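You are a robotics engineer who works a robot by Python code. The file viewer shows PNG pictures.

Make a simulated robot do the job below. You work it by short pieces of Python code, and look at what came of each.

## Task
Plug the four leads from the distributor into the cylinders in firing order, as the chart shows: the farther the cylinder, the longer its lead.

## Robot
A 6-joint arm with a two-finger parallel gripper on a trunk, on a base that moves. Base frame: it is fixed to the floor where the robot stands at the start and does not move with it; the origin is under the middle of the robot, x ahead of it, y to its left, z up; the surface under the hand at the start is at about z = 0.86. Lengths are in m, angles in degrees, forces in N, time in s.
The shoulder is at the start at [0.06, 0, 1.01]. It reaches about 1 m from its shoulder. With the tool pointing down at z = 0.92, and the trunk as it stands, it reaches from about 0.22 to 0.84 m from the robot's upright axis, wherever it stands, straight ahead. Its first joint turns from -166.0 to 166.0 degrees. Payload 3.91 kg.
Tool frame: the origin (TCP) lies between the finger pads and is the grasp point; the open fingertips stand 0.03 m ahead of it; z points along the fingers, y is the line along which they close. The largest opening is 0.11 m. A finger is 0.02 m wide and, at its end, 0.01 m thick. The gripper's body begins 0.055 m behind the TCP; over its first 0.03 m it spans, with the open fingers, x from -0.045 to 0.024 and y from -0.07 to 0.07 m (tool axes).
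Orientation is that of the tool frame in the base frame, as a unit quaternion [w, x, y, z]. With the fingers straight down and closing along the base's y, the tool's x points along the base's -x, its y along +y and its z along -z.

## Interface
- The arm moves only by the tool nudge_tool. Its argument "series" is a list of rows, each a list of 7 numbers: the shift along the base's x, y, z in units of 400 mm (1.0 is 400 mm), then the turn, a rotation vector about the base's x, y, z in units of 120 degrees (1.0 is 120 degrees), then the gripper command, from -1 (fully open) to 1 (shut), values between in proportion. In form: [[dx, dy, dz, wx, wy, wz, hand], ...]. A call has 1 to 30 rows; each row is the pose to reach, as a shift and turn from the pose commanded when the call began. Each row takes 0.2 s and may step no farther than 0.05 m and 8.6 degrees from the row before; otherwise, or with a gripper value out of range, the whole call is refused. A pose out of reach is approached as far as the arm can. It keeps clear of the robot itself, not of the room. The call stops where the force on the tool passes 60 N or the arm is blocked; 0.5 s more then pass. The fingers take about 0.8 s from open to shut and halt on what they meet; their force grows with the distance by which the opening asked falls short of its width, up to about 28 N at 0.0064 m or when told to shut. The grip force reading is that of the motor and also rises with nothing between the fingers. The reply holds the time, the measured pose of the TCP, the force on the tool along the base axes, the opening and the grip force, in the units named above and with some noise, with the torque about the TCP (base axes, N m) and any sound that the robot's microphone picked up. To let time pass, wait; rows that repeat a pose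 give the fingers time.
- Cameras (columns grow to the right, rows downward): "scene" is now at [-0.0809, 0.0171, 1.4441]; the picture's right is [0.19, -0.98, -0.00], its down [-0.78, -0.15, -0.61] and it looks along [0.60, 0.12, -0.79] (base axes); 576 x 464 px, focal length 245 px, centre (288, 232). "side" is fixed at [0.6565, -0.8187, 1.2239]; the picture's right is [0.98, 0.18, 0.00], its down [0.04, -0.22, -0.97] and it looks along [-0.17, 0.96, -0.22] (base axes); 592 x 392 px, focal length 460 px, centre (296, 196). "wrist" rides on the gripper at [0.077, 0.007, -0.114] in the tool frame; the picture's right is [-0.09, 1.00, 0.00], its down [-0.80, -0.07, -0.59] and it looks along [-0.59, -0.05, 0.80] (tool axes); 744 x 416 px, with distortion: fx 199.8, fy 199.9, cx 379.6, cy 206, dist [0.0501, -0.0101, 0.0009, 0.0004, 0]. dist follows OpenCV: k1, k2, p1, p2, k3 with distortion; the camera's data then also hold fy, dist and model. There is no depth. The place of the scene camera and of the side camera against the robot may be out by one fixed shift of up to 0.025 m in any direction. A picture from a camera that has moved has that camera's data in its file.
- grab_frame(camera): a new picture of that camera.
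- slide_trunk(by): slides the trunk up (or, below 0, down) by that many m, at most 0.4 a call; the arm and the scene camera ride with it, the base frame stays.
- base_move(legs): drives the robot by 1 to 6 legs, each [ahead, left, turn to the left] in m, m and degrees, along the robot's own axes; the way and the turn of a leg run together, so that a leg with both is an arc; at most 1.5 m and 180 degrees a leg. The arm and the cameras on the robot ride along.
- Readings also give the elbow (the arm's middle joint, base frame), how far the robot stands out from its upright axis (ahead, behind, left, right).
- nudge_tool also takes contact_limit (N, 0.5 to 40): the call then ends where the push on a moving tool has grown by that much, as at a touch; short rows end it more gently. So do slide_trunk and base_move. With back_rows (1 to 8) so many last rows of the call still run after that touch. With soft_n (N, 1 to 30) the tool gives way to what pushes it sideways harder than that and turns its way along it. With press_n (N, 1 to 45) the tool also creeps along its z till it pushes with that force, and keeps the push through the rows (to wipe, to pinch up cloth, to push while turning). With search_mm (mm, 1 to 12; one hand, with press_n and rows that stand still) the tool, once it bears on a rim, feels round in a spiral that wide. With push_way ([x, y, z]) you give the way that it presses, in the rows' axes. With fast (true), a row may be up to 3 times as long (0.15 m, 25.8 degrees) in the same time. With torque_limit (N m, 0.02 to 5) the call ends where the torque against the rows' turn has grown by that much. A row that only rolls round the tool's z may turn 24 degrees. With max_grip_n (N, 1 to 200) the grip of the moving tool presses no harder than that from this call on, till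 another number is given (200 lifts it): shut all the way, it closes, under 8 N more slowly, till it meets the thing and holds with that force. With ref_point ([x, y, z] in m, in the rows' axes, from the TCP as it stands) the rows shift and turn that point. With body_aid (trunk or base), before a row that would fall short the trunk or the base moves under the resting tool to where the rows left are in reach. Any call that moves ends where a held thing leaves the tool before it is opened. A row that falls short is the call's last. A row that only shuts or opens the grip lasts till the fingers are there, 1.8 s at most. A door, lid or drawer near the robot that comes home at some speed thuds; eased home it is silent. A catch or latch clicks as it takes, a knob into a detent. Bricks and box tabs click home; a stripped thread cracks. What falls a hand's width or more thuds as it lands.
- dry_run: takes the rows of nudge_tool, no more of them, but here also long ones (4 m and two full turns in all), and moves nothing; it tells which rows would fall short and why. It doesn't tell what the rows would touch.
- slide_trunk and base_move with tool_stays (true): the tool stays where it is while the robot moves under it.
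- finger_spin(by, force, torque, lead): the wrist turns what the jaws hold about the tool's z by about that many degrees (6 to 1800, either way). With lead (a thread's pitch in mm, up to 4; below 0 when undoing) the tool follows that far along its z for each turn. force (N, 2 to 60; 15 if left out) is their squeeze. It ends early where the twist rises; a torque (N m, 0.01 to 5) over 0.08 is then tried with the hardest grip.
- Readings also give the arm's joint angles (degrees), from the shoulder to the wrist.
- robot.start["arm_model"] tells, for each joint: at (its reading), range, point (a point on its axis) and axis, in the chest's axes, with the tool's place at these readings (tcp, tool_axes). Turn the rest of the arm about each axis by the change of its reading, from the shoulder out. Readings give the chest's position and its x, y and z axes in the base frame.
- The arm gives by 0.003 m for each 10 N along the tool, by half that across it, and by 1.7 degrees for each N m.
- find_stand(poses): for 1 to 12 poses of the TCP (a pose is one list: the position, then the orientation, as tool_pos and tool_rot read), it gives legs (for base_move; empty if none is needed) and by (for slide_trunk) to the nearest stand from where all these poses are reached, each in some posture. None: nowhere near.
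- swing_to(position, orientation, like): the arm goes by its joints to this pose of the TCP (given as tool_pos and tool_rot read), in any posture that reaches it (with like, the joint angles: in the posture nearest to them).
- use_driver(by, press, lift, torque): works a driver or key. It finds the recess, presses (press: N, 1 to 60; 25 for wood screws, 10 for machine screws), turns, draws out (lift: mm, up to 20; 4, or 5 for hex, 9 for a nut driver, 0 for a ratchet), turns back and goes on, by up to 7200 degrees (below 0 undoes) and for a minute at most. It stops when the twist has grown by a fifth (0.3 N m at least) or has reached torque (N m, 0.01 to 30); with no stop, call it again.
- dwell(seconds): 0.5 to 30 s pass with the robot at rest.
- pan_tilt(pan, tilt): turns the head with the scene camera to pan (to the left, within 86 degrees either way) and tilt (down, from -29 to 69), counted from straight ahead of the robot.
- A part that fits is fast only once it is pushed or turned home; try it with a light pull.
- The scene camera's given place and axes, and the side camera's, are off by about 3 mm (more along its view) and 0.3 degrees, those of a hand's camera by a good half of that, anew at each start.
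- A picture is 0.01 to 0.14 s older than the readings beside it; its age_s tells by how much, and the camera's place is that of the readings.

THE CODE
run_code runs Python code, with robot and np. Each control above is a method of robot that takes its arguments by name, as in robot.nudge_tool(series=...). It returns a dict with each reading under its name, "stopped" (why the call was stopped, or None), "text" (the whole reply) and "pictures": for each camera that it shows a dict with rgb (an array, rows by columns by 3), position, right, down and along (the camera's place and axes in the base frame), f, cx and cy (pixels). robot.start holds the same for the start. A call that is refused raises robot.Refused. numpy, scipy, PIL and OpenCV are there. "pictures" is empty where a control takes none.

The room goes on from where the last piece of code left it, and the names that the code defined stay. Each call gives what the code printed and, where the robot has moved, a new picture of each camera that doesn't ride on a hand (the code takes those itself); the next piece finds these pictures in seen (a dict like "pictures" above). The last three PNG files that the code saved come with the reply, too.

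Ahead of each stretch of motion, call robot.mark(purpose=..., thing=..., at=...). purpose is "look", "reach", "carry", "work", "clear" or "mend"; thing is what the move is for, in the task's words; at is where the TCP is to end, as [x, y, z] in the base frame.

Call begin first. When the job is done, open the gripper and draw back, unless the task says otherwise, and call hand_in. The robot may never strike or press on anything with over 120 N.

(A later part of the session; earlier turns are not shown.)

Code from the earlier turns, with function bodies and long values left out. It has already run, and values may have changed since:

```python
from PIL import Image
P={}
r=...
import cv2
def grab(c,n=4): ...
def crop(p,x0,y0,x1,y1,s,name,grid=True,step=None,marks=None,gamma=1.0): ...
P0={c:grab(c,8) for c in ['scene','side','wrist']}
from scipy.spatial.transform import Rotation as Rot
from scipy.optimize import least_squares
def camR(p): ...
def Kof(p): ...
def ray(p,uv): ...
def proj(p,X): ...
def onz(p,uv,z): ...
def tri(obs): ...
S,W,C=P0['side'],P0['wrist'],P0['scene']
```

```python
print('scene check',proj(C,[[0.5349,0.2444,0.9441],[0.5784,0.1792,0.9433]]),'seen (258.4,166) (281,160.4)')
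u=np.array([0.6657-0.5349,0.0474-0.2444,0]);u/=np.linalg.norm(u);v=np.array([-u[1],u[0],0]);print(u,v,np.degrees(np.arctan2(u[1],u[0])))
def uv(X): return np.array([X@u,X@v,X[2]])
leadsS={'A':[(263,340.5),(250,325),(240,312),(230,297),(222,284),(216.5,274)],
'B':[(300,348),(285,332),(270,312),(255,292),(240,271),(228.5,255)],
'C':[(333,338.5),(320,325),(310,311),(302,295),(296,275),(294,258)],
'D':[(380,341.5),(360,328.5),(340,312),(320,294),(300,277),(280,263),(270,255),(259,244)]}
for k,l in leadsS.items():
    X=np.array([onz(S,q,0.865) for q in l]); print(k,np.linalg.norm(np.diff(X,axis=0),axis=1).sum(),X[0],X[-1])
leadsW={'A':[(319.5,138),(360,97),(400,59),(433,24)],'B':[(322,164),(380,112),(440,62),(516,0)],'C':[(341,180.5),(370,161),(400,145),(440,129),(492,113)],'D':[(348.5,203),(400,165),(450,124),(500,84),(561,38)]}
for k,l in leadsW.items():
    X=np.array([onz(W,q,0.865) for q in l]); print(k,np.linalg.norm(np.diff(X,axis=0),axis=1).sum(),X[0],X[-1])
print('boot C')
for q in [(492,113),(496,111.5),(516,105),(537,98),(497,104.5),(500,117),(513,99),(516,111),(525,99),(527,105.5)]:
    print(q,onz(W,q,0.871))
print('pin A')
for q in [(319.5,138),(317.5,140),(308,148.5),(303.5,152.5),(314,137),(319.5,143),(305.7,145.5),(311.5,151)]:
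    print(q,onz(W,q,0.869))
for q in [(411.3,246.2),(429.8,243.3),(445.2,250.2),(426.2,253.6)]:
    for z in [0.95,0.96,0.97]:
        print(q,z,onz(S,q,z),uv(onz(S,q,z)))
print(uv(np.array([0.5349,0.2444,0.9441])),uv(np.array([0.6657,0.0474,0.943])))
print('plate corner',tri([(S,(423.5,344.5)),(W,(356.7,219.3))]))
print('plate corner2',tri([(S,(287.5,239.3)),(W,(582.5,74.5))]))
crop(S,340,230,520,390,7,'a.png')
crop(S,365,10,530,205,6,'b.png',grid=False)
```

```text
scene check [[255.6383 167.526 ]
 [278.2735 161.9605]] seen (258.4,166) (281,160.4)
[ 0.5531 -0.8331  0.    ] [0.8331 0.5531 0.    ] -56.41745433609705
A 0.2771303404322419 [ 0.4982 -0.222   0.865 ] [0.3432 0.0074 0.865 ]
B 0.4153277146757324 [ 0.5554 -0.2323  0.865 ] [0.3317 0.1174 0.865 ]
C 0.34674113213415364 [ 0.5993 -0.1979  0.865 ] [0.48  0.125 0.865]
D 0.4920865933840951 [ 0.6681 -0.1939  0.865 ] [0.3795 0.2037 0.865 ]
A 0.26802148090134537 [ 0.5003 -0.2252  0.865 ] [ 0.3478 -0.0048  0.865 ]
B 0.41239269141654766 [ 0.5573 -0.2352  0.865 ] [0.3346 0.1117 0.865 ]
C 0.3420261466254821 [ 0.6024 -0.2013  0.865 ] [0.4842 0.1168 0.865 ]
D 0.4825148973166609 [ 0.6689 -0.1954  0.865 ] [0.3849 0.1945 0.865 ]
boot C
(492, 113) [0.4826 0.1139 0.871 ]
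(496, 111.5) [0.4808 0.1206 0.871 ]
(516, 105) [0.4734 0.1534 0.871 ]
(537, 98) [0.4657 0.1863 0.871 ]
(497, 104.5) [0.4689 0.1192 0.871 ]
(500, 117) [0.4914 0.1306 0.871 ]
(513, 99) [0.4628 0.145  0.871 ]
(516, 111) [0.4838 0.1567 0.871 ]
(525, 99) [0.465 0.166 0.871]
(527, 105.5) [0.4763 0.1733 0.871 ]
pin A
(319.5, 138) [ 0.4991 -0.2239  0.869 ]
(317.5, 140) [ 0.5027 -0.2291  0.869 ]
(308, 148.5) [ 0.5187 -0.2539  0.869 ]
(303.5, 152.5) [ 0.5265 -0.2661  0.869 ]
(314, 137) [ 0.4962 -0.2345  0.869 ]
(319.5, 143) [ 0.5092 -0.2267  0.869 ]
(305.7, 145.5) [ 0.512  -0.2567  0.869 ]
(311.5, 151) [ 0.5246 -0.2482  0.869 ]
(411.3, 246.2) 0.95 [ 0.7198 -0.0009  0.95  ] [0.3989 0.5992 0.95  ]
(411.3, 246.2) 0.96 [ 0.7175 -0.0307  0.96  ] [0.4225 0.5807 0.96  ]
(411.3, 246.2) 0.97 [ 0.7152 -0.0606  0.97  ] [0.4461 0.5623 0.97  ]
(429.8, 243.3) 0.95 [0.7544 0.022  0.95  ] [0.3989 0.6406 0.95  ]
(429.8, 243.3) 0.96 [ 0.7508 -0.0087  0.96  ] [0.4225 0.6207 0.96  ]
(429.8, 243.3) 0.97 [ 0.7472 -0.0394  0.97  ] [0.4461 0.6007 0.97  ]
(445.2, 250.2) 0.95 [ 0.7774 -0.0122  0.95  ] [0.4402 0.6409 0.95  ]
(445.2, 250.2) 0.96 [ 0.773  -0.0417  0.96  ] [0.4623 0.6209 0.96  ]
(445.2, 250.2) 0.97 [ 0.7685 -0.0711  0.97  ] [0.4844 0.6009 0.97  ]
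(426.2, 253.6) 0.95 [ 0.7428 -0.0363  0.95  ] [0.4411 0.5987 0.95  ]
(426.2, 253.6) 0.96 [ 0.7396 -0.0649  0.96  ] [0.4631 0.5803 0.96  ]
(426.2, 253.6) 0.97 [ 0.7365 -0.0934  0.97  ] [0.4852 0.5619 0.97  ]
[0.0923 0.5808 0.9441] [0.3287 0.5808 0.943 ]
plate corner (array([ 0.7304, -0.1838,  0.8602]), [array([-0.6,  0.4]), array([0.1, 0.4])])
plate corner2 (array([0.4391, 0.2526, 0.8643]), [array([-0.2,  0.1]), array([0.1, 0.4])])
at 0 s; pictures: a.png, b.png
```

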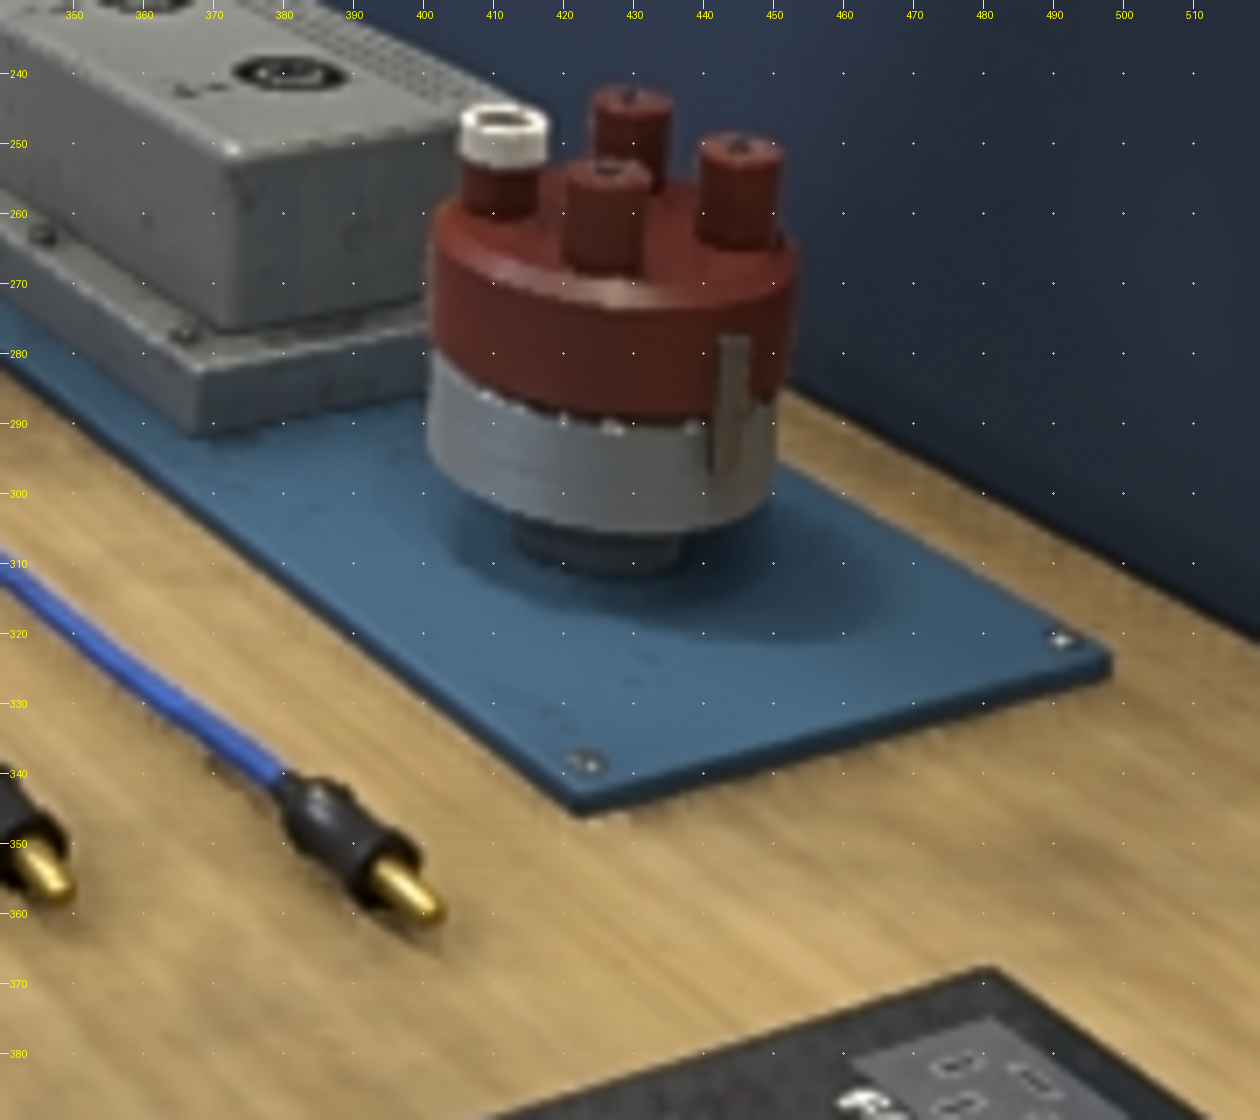

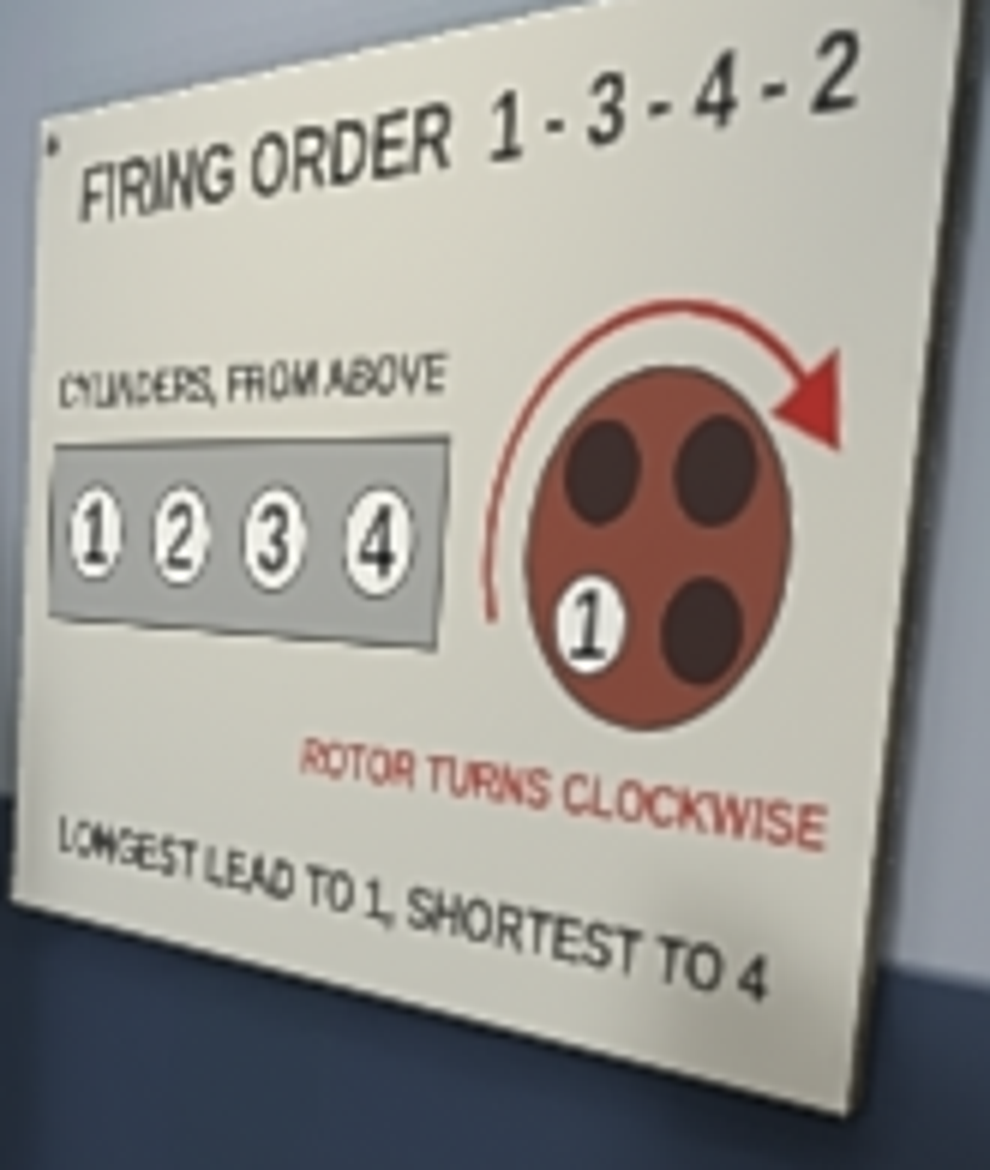

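```python
print('table corner',uv(onz(C,(257.5,277.5),0.86)),uv(onz(S,(180,248),0.86)),'edge',uv(onz(W,(290,133),0.86)),uv(onz(W,(418,0),0.86)),uv(onz(S,(250,385),0.86)))
print('back corner',uv(onz(W,(633,139),0.86)),uv(onz(C,(219,174),0.86)),'right end',uv(onz(C,(557,168),0.86)))
print('fusebox',[uv(onz(C,q,0.86)) for q in [(439,189),(487,172)]],uv(onz(S,(481,368),0.89)))
print('floor mat',[uv(onz(C,q,0)) for q in [(488,372),(545,328),(575,462),(532,301)]],'fan',uv(onz(C,(520,258),0)))
print('rack post front',tri([(S,(197,182)),(C,(222,238))]),uv(tri([(S,(197,182)),(C,(222,238))])[0]))
print('chest',[onz(C,q,0.83) for q in [(270,298),(366,315),(240,440),(367,440)]])
AM=robot.start['arm_model']
JI=[0,1,3,4,5,6]
def fk(q):  # q: 7 readings, chest frame
    R=np.eye(3);t=np.zeros(3);pts=[]
    for i in range(7):
        ax=np.array(AM['axis'][i]);p=np.array(AM['point'][i])
        pts.append(R@p+t)
        if np.linalg.norm(ax)<0.5: continue
        Ri=Rot.from_rotvec(ax/np.linalg.norm(ax)*np.radians(q[i]-AM['at'][i])).as_matrix()
        t=t+R@(p-Ri@p);R=R@Ri
    return R@np.array(AM['tcp'])+t,R@Rot.from_matrix(np.array(AM['tool_axes']).T).as_matrix(),pts
lo=np.array([AM['range'][i][0] for i in JI]);hi=np.array([AM['range'][i][1] for i in JI])
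def ik(pos,R,stand,q0=None):
    cx,cy,hd,cz=stand
    Rb=Rot.from_euler('z',hd,degrees=True).as_matrix()
    p=Rb.T@(np.array(pos)-[cx,cy,cz]);Rt=Rb.T@R
    def f(x):
        q=np.zeros(7);q[JI]=x;a,b,_=fk(q)
        return np.r_[a-p,0.3*Rot.from_matrix(b@Rt.T).as_rotvec()]
    x0=np.array(AM['at'] if q0 is None else q0,float)[JI]
    s=least_squares(f,np.clip(x0,lo+.1,hi-.1),bounds=(lo,hi));q=np.zeros(7);q[JI]=s.x
    return q,np.linalg.norm(s.fun)
Z=np.array([0,0,1.])
def hdir(a): return np.array([np.cos(np.radians(a)),np.sin(np.radians(a)),0])
def Rgrasp(d,n,al):
    # d: plug tip direction, n: side the hand is on (perp to d), al: angle tool z to d
    a=np.radians(al);z=np.cos(a)*d-np.sin(a)*n;x=np.sin(a)*d+np.cos(a)*n
    return np.array([x,np.cross(z,x),z]).T
def XY(a,b,z): return a*u+b*v+z*Z
tests={'pinD':(XY(.55,.45,.868),hdir(-56),Z),'pinA':(XY(.485,.29,.868),hdir(-56),Z),
'insU':(XY(.446,.601,.99),-Z,hdir(-66)),'insDiag':(XY(.446,.562,.99),-Z,hdir(-100)),'insV':(XY(.485,.601,.99),-Z,hdir(-146)),
'bootD':(XY(.08,.45,.87),hdir(135),Z),'bootB':(XY(.2,.42,.87),hdir(155),Z),'bootA':(XY(.4,.45,.9),hdir(175)*.7-Z*.714,hdir(175)*.714+Z*.7),
'c1':(XY(.092,.581,.965),-Z,hdir(213)),'c4':(XY(.329,.581,.965),-Z,hdir(190))}
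for st in [(0,0,0),(.3,0,33.6),(.4,0,33.6),(.4,-.05,33.6),(.4,0,0)]:
    b=XY(st[0],st[1],0);print('stand',st)
    for k,(g,d,n) in tests.items():
        R=Rgrasp(d,n,45);q,e=ik(g-0.025*R[:,2],R,(b[0],b[1],st[2],1.01));print('  ',k,np.round(q[JI]),round(e,4))
```

```text
table corner [-0.019   0.2489  0.86  ] [-0.0201  0.2513  0.86  ] edge [0.5061 0.2487 0.86  ] [0.2    0.2509 0.86  ] [0.5472 0.2444 0.86  ]
back corner [-0.029   0.6977  0.86  ] [-0.0184  0.7039  0.86  ] right end [1.1647 0.2512 0.86  ]
fusebox [array([0.6703, 0.3312, 0.86  ]), array([0.9017, 0.3348, 0.86  ])] [0.6687 0.5049 0.89  ]
floor mat [array([ 0.9712, -0.2685,  0.    ]), array([ 1.4576, -0.2315,  0.    ]), array([ 1.0312, -0.6619,  0.    ]), array([ 1.54  , -0.0925,  0.    ])] fan [1.7532 0.1511 0.    ]
rack post front (array([0.2141, 0.228 , 1.0027]), [array([-1.8,  1.6]), array([-0.7, -2.5])]) [-0.0715  0.3045  1.0027]
chest [array([0.1601, 0.1125, 0.83  ]), array([ 0.163 , -0.1343,  0.83  ]), array([-0.1271,  0.1018,  0.83  ]), array([-0.0804, -0.1366,  0.83  ])]
stand (0, 0, 0)
   pinD [  8.  52.  92. -86.  32. -56.] 0.0
   pinA [  23.   41.  118. -128.   29.  -23.] 0.0
   insU [  10.   70.   14.   41.  115. -112.] 0.0205
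   insDiag [  15.   55.   44.   45.   88. -100.] 0.0
   insV [ 11.  46.  60.  43.  47. -68.] 0.0
   bootD [-14.  46.  87.  38.  77.  40.] 0.0
   bootB [-6. 52. 76. 21. 92. 24.] 0.0
   bootA [ 2. 43. 79. -0. 58.  3.] 0.0
   c1 [-34.  27. 108.  -1.   0.   2.] 0.0042
   c4 [-11.  34.  97.  -7.   4.   8.] 0.0
stand (0.3, 0, 33.6)
   pinD [ 11.  43. 116. -79.  45. -31.] 0.0
   pinA [  7.  35. 143. -97.  45.  -2.] 0.0
   insU [  26.   46.   60.   43.   90. -113.] 0.0
   insDiag [  29.   33.   83.   51.   62. -100.] 0.0
   insV [ 20.  28.  93.  41.  21. -54.] 0.0
   bootD [-13.  42.  94.  56.  59.  55.] 0.0
   bootB [-1. 44. 92. 39. 75. 38.] 0.0
   bootA [  5.  29. 104.  -0.  47.  34.] 0.0
   c1 [-29.  32. 110. -98.  21. 121.] 0.0
   c4 [  -2.   28.  117. -109.   19.  129.] 0.0
stand (0.4, 0, 33.6)
   pinD [ -6.  42. 117. -66.  50. -28.] 0.0
   pinA [-26.  35. 141. -61.  47.  -5.] 0.0
   insU [  17.   41.   69.   45.   81. -109.] 0.0
   insDiag [ 18.  28.  91.  53.  52. -95.] 0.0
   insV [  4.  25. 101.  18.   9. -21.] 0.0
   bootD [-25.  44.  89.  60.  53.  63.] 0.0
   bootB [-14.  44.  91.  46.  70.  46.] 0.0
   bootA [-10.  28. 106.  -1.  46.  49.] 0.0
   c1 [-42.  37. 100. -78.  29. 110.] 0.0
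   c4 [-20.  30. 114. -89.  29. 123.] 0.0
stand (0.4, -0.05, 33.6)
   pinD [ -6.  45. 108. -62.  53. -34.] 0.0
   pinA [-22.  37. 133. -60.  49. -12.] 0.0
   insU [  16.   47.   59.   45.   83. -105.] 0.0
   insDiag [ 16.  32.  83.  52.  53. -91.] 0.0
   insV [  3.  30.  94.  13.  11. -15.] 0.0
   bootD [-23.  47.  81.  56.  57.  67.] 0.0
   bootB [-12.  48.  83.  44.  74.  49.] 0.0
   bootA [-9. 33. 97. -1. 50. 48.] 0.0
   c1 [-39.  41.  93. -73.  28. 102.] 0.0
   c4 [-19.  34. 106. -83.  29. 115.] 0.0
stand (0.4, 0, 0)
   pinD [-45.  43. 114. -60.  53. -28.] 0.0
   pinA [-67.  36. 136. -51.  49.  -8.] 0.0
   insU [ -20.   41.   69.   46.   79. -107.] 0.0
   insDiag [-21.  27.  91.  54.  49. -92.] 0.0
   insV [-35.  26. 106. -13.   3.  14.] 0.0
   bootD [-62.  45.  86.  59.  52.  67.] 0.0
   bootB [-51.  45.  88.  47.  69.  49.] 0.0
   bootA [-48.  29. 104.  -1.  47.  53.] 0.0
   c1 [-79.  40.  95. -73.  32. 106.] 0.0
   c4 [-59.  32. 110. -83.  32. 120.] 0.0
at 0 s; pictures: none, as the robot has not moved
```

```python
import time
tests={'bootD':(XY(.04,.43,.87),hdir(126),Z),'bootC':(XY(.15,.47,.87),hdir(103),Z),'bootA':(XY(.17,.29,.87),hdir(124),Z),'bootB':(XY(.07,.34,.87),hdir(124),Z),
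'c1':(XY(.092,.581,.965),-Z,hdir(205)),'c1u':(XY(.092,.581,1.02),-Z,hdir(205)),'c3':(XY(.25,.581,.965),-Z,hdir(190)),'c4':(XY(.329,.581,.965),-Z,hdir(185)),
'pinD':(XY(.49,.44,.868),hdir(-60),Z),'pinC':(XY(.43,.41,.868),hdir(-85),Z),
'insU':(XY(.446,.601,.99),-Z,hdir(-70)),'insUu':(XY(.446,.601,1.08),-Z,hdir(-70)),'insA':(XY(.485,.601,.99),-Z,hdir(-90))}
for st in [(.2,-.03,15,1.01),(.3,-.05,15,1.01),(.3,-.05,15,.93),(.35,-.08,15,1.01),(.25,-.03,15,.93)]:
    b=XY(st[0],st[1],0);print('stand',st)
    for k,(g,d,n) in tests.items():
        R=Rgrasp(d,n,45);q,e=ik(g-0.025*R[:,2],R,(b[0],b[1],st[2],st[3]));print('  ',k,np.round(q[JI]),round(e,4))
crop(S,170,0,300,165,7,'a.png',gamma=0.7)
crop(S,0,180,300,392,4,'b.png',gamma=0.6)
```

```text
stand (0.2, -0.03, 15, 1.01)
   bootD [-26.  41.  97.  58.  56.  55.] 0.0
   bootC [-11.  40.  99.  63.  51.  57.] 0.0
   bootA [ -3.  34. 117.  53.  59.  34.] 0.0
   bootB [-22.  35. 112.  63.  53.  44.] 0.0
   c1 [-38.  32. 109. -98.  20. 120.] 0.0
   c1u [-42.  27. 106. -73.  23.  95.] 0.0
   c3 [ -21.   31.  112. -103.   19.  123.] 0.0
   c4 [ -11.   31.  111. -108.   16.  124.] 0.0
   pinD [ -7.  45. 109. -73.  47. -36.] 0.0
   pinC [-16.  47. 102. -45.  64. -32.] 0.0
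   insU [  13.   54.   45.   43.   96. -109.] 0.0
   insUu [  13.   50.   38.   44.  104. -102.] 0.0
   insA [  17.   50.   53.   45.   82. -100.] 0.0
stand (0.3, -0.05, 15, 1.01)
   bootD [-38.  43.  90.  61.  51.  64.] 0.0
   bootC [-24.  40.  96.  68.  43.  64.] 0.0
   bootA [-21.  33. 116.  65.  51.  41.] 0.0
   bootB [-37.  36. 106.  69.  46.  53.] 0.0
   c1 [-51.  38.  98. -78.  29. 108.] 0.0
   c1u [-53.  33.  95. -63.  33.  93.] 0.0
   c3 [-37.  35. 105. -83.  28. 115.] 0.0
   c4 [-28.  34. 107. -87.  26. 116.] 0.0
   pinD [-22.  45. 107. -61.  54. -34.] 0.0
   pinC [-29.  48.  98. -36.  70. -28.] 0.0
   insU [   4.   50.   54.   44.   87. -106.] 0.0
   insUu [  4.  45.  47.  44.  95. -98.] 0.0
   insA [  8.  45.  62.  47.  73. -97.] 0.0
stand (0.3, -0.05, 15, 0.93)
   bootD [-39.  34.  89.  55.  56.  76.] 0.0
   bootC [-26.  30.  95.  58.  47.  79.] 0.0
   bootA [-23.  19. 114.  56.  59.  59.] 0.0
   bootB [-39.  24. 105.  59.  51.  70.] 0.0
   c1 [-54.  31.  92. -58.  35.  87.] 0.0
   c1u [-55.  28.  87. -49.  41.  76.] 0.0
   c3 [-40.  27.  99. -61.  35.  92.] 0.0
   c4 [-31.  26. 101. -62.  32.  90.] 0.0
   pinD [-22.  36. 105. -53.  61. -46.] 0.0
   pinC [-29.  39.  96. -34.  79. -34.] 0.0
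   insU [  4.  45.  48.  44.  94. -99.] 0.0
   insUu [  4.  42.  39.  46. 103. -90.] 0.0
   insA [  8.  40.  56.  45.  80. -90.] 0.0
stand (0.35, -0.08, 15, 1.01)
   bootD [-42.  46.  83.  60.  50.  71.] 0.0
   bootC [-31.  43.  91.  67.  40.  71.] 0.0
   bootA [-30.  35. 111.  67.  49.  47.] 0.0
   bootB [-43.  39.  99.  68.  44.  61.] 0.0
   c1 [-55.  43.  88. -68.  33. 100.] 0.0
   c1u [-56.  39.  84. -58.  37.  88.] 0.0
   c3 [-43.  39.  97. -74.  33. 109.] 0.0
   c4 [-35.  37. 100. -77.  31. 110.] 0.0
   pinD [-28.  48. 101. -54.  59. -36.] 0.0
   pinC [-34.  51.  90. -32.  76. -28.] 0.0
   insU [  -1.   50.   52.   45.   84. -102.] 0.0
   insUu [ -1.  46.  46.  45.  92. -94.] 0.0
   insA [  2.  45.  61.  47.  70. -93.] 0.0
stand (0.25, -0.03, 15, 0.93)
   bootD [-33.  31.  94.  55.  58.  70.] 0.0
   bootC [-19.  28.  98.  58.  51.  73.] 0.0
   bootA [-14.  17. 117.  52.  64.  53.] 0.0
   bootB [-31.  22. 109.  58.  55.  65.] 0.0
   c1 [-50.  27. 100. -62.  31.  88.] 0.0
   c1u [-51.  23.  94. -50.  37.  75.] 0.0
   c3 [-34.  24. 105. -64.  30.  91.] 0.0
   c4 [-25.  23. 105. -65.  27.  88.] 0.0
   pinD [-15.  35. 108. -58.  56. -47.] 0.0
   pinC [-23.  37. 100. -38.  75. -36.] 0.0
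   insU [   9.   46.   46.   44.   98. -102.] 0.0
   insUu [  9.  44.  37.  46. 107. -93.] 0.0
   insA [ 13.  42.  54.  45.  84. -93.] 0.0
at 0 s; pictures: a.png, b.png
```

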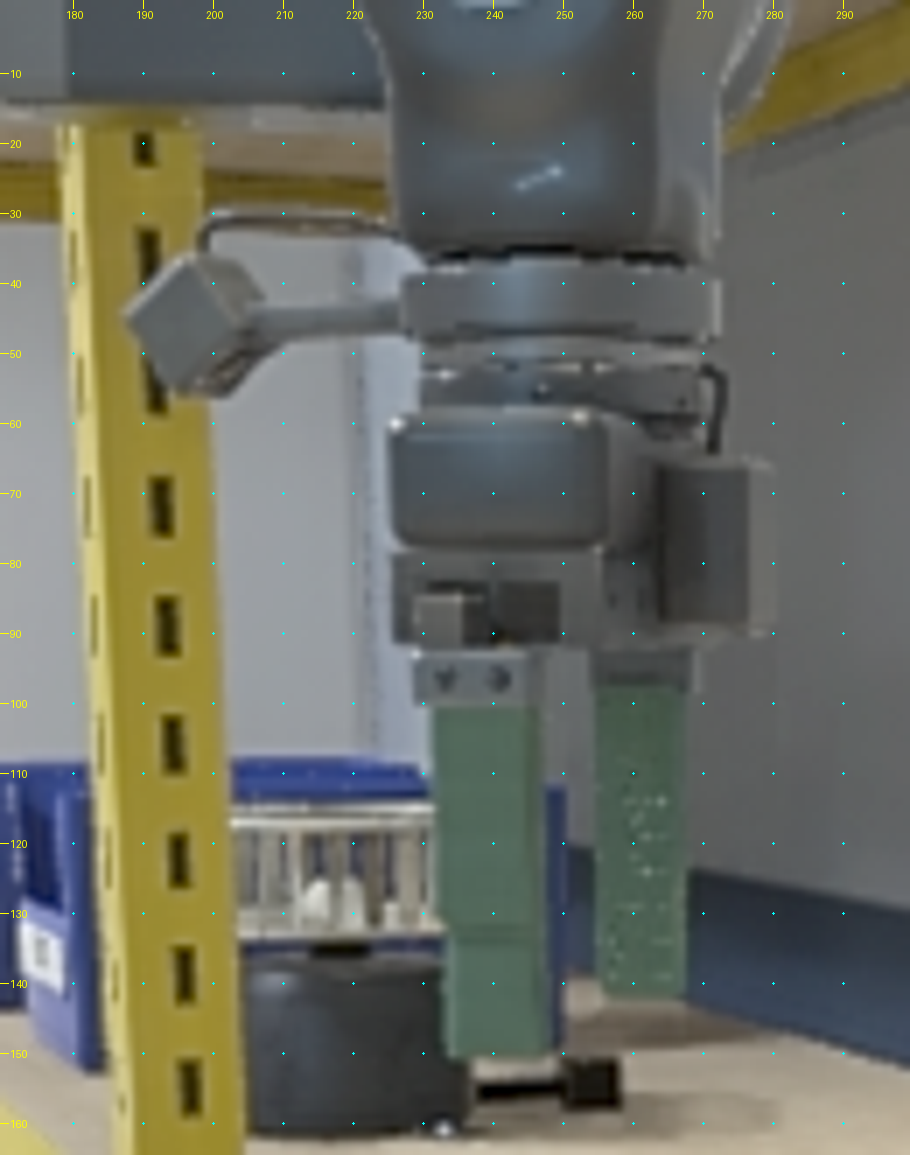

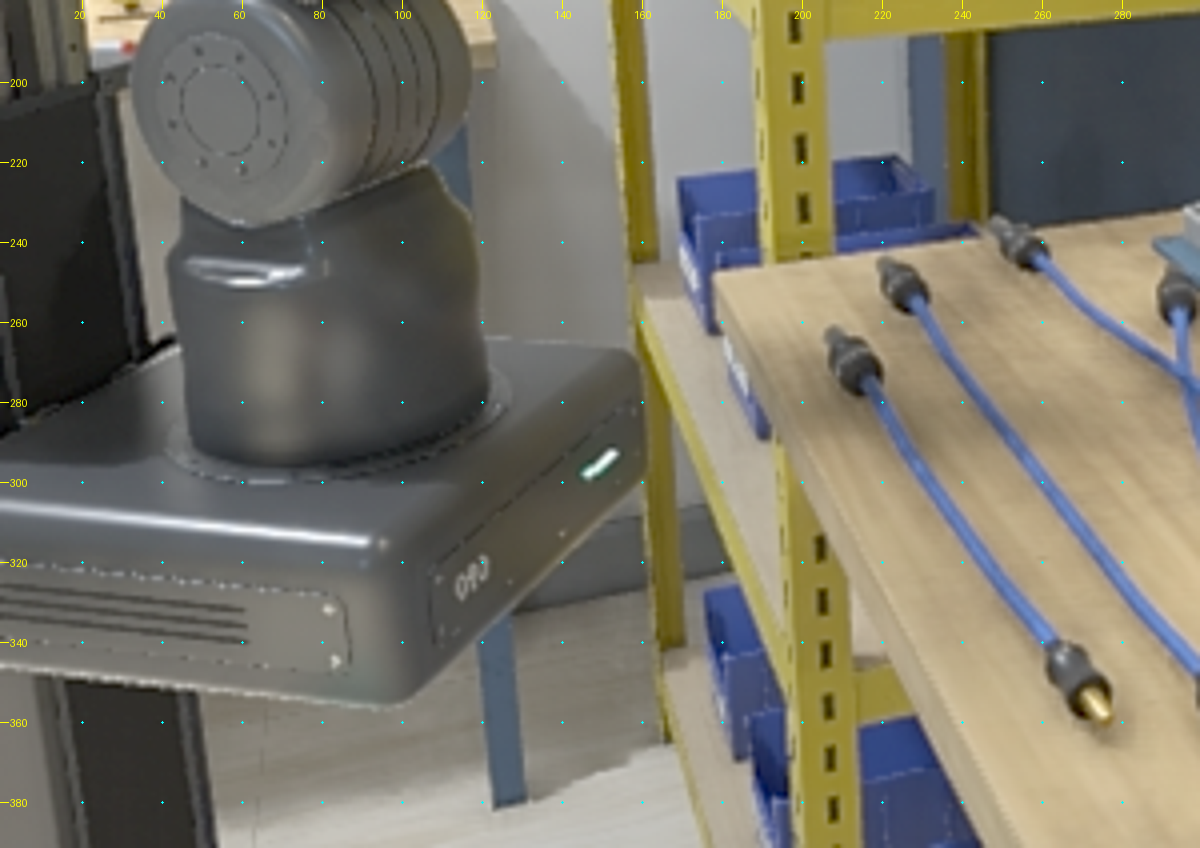

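```python
b=XY(.3,-.05,0)
al=Rot.from_euler('z',-15,degrees=True).apply(b)/0.9886
tp=b+Rot.from_euler('z',30,degrees=True).apply([0.456,-0.094,1.167])
robot.mark(purpose='reach',thing='the leads (stand in front of the engine)',at=[float(x) for x in tp])
r=robot.base_move(legs=[[float(al[0]),float(al[1]),30.0]])
print(r['text'])
P1={c:grab(c,8) for c in ['scene','side','wrist']}
for c in P1: print(c,{k:v_ for k,v_ in P1[c].items() if k!='rgb'})
crop(P1['wrist'],0,0,744,416,2,'a.png',step=50)
```

```text
time: 2.4
tool_pos: [0.5664, -0.1343, 1.1679]
tool_rot: [0.0, -0.255, 0.967, 0.0]
contact_force: [-0.3, 0.3, -0.8]
ft_torque: [-0.01, -0.01, 0.0]
finger_gap: 0.1099
gripper_force: 0.2
joint angles: [4.2, 12.4, 0.0, 80.3, 0.0, 87.3, -4.3]
elbow: [0.2173, -0.2277, 1.4407]
trunk travel left (down, up): [-0.425, 0.115]
robot x, y, heading: [0.1233, -0.2779, 29.5]
stands out: [0.501, 0.28, 0.28, 0.28]
chest position: [0.1238, -0.2763, 1.0108]
chest axes: [[0.8699, 0.4932, -0.0005], [-0.4932, 0.8699, 0.0002], [0.0006, 0.0001, 1.0]]
head pan, tilt: [11.1, 52.4]
scene {'position': array([ 0.0444, -0.3012,  1.4441]), 'right': array([ 0.6512, -0.7589, -0.0003]), 'down': array([-0.6013, -0.5157, -0.6103]), 'along': array([ 0.4629,  0.3976, -0.7922]), 'f': 245.1, 'cx': 288.0, 'cy': 232.0, 'age_s': 0.034}
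side {'position': array([ 0.6565, -0.8187,  1.2239]), 'right': array([0.9838, 0.1793, 0.    ]), 'down': array([ 0.0398, -0.2184, -0.975 ]), 'along': array([-0.1749,  0.9592, -0.222 ]), 'f': 460.4, 'cx': 296.0, 'cy': 196.0, 'age_s': 0.015}
wrist {'position': array([ 0.4948, -0.1661,  1.2827]), 'right': array([-0.4158,  0.9095, -0.003 ]), 'down': array([0.7308, 0.336 , 0.5941]), 'along': array([ 0.5413,  0.2449, -0.8044]), 'f': 199.8, 'cx': 379.6, 'cy': 206.0, 'fy': 199.9, 'dist': array([ 0.0501, -0.0101,  0.0009,  0.0004,  0.    ]), 'model': 'radial', 'age_s': 0.044}
at 2 s; pictures: scene, side, a.png
```

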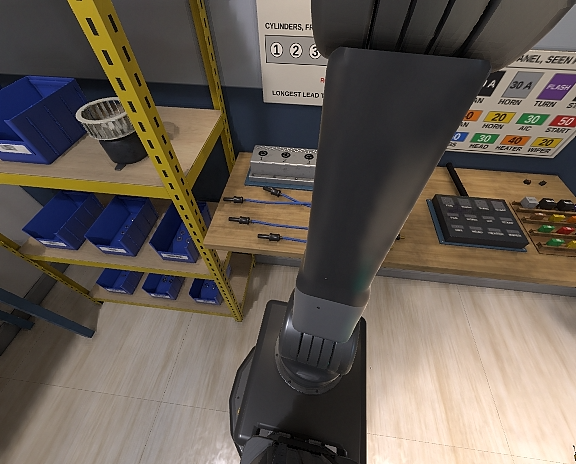

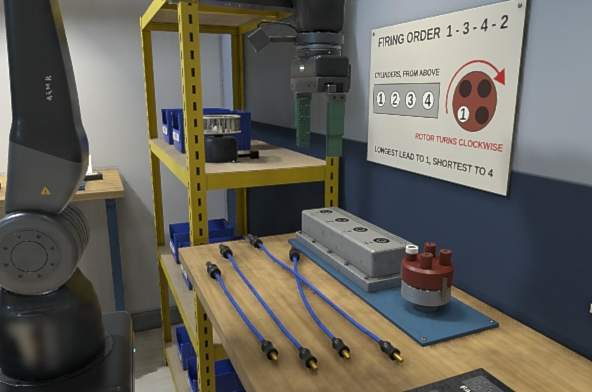

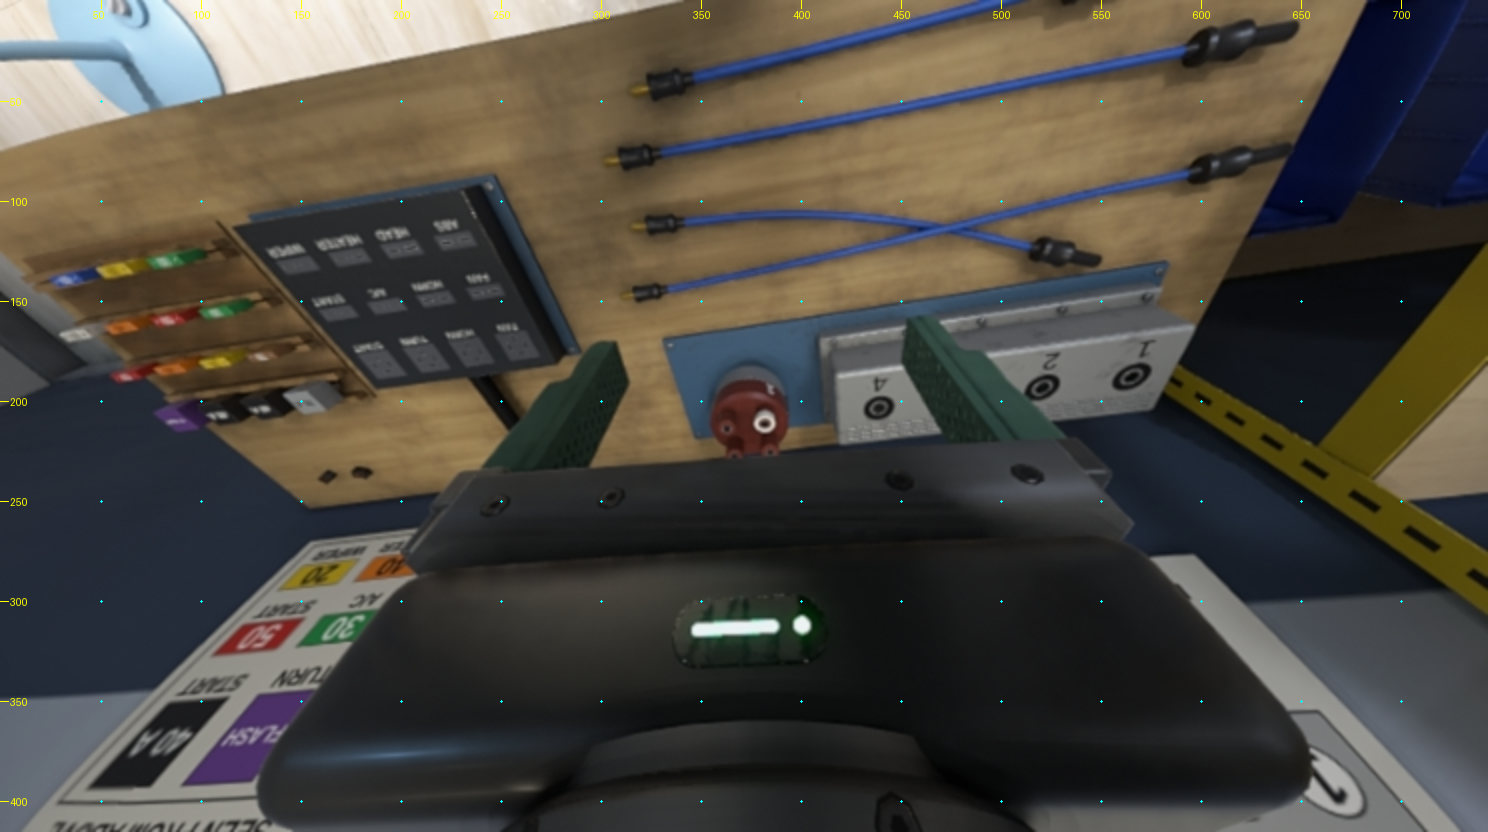

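```python
def q2R(q): return Rot.from_quat([q[1],q[2],q[3],q[0]]).as_matrix()
def grab(c,n=8):
    ims=[];rs=[]
    for i in range(n):
        r=robot.grab_frame(camera=c); rs.append(r); ims.append(r['pictures'][c]['rgb'].astype(np.float32))
    p=dict(rs[-1]['pictures'][c]); p['rgb']=np.clip(np.mean(ims,0),0,255).astype(np.uint8)
    for k in ['position','right','down','along']:
        a=np.array([x['pictures'][c][k] for x in rs]); p[k]=a.mean(0); p[k+'_sd']=a.std(0)
    if 'tool_pos' in r:
        a=np.array([x['tool_pos'] for x in rs]);p['tp']=a.mean(0);p['tp_sd']=a.std(0)
        p['tR']=Rot.from_matrix([q2R(x['tool_rot']) for x in rs]).mean().as_matrix()
    return p
w=grab('wrist',12)
print({k:v_ for k,v_ in w.items() if k!='rgb'})
print(robot.grab_frame(camera='wrist').keys())
crop(P1['wrist'],320,150,470,235,9,'a.png')
crop(P1['wrist'],490,0,660,215,6,'b.png')
crop(P1['scene'],195,100,330,260,8,'c.png')
```

```text
{'position': array([ 0.4948, -0.1661,  1.2827]), 'right': array([-0.4158,  0.9095, -0.003 ]), 'down': array([0.7308, 0.336 , 0.5941]), 'along': array([ 0.5413,  0.2449, -0.8044]), 'f': 199.8, 'cx': 379.6, 'cy': 206.0, 'fy': 199.9, 'dist': array([ 0.0501, -0.0101,  0.0009,  0.0004,  0.    ]), 'model': 'radial', 'age_s': 0.044, 'position_sd': array([0., 0., 0.]), 'right_sd': array([0., 0., 0.]), 'down_sd': array([0., 0., 0.]), 'along_sd': array([0., 0., 0.])}
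dict_keys(['stopped', 'text', 'taken', 'pictures'])
at 2 s; pictures: a.png, b.png, c.png
```

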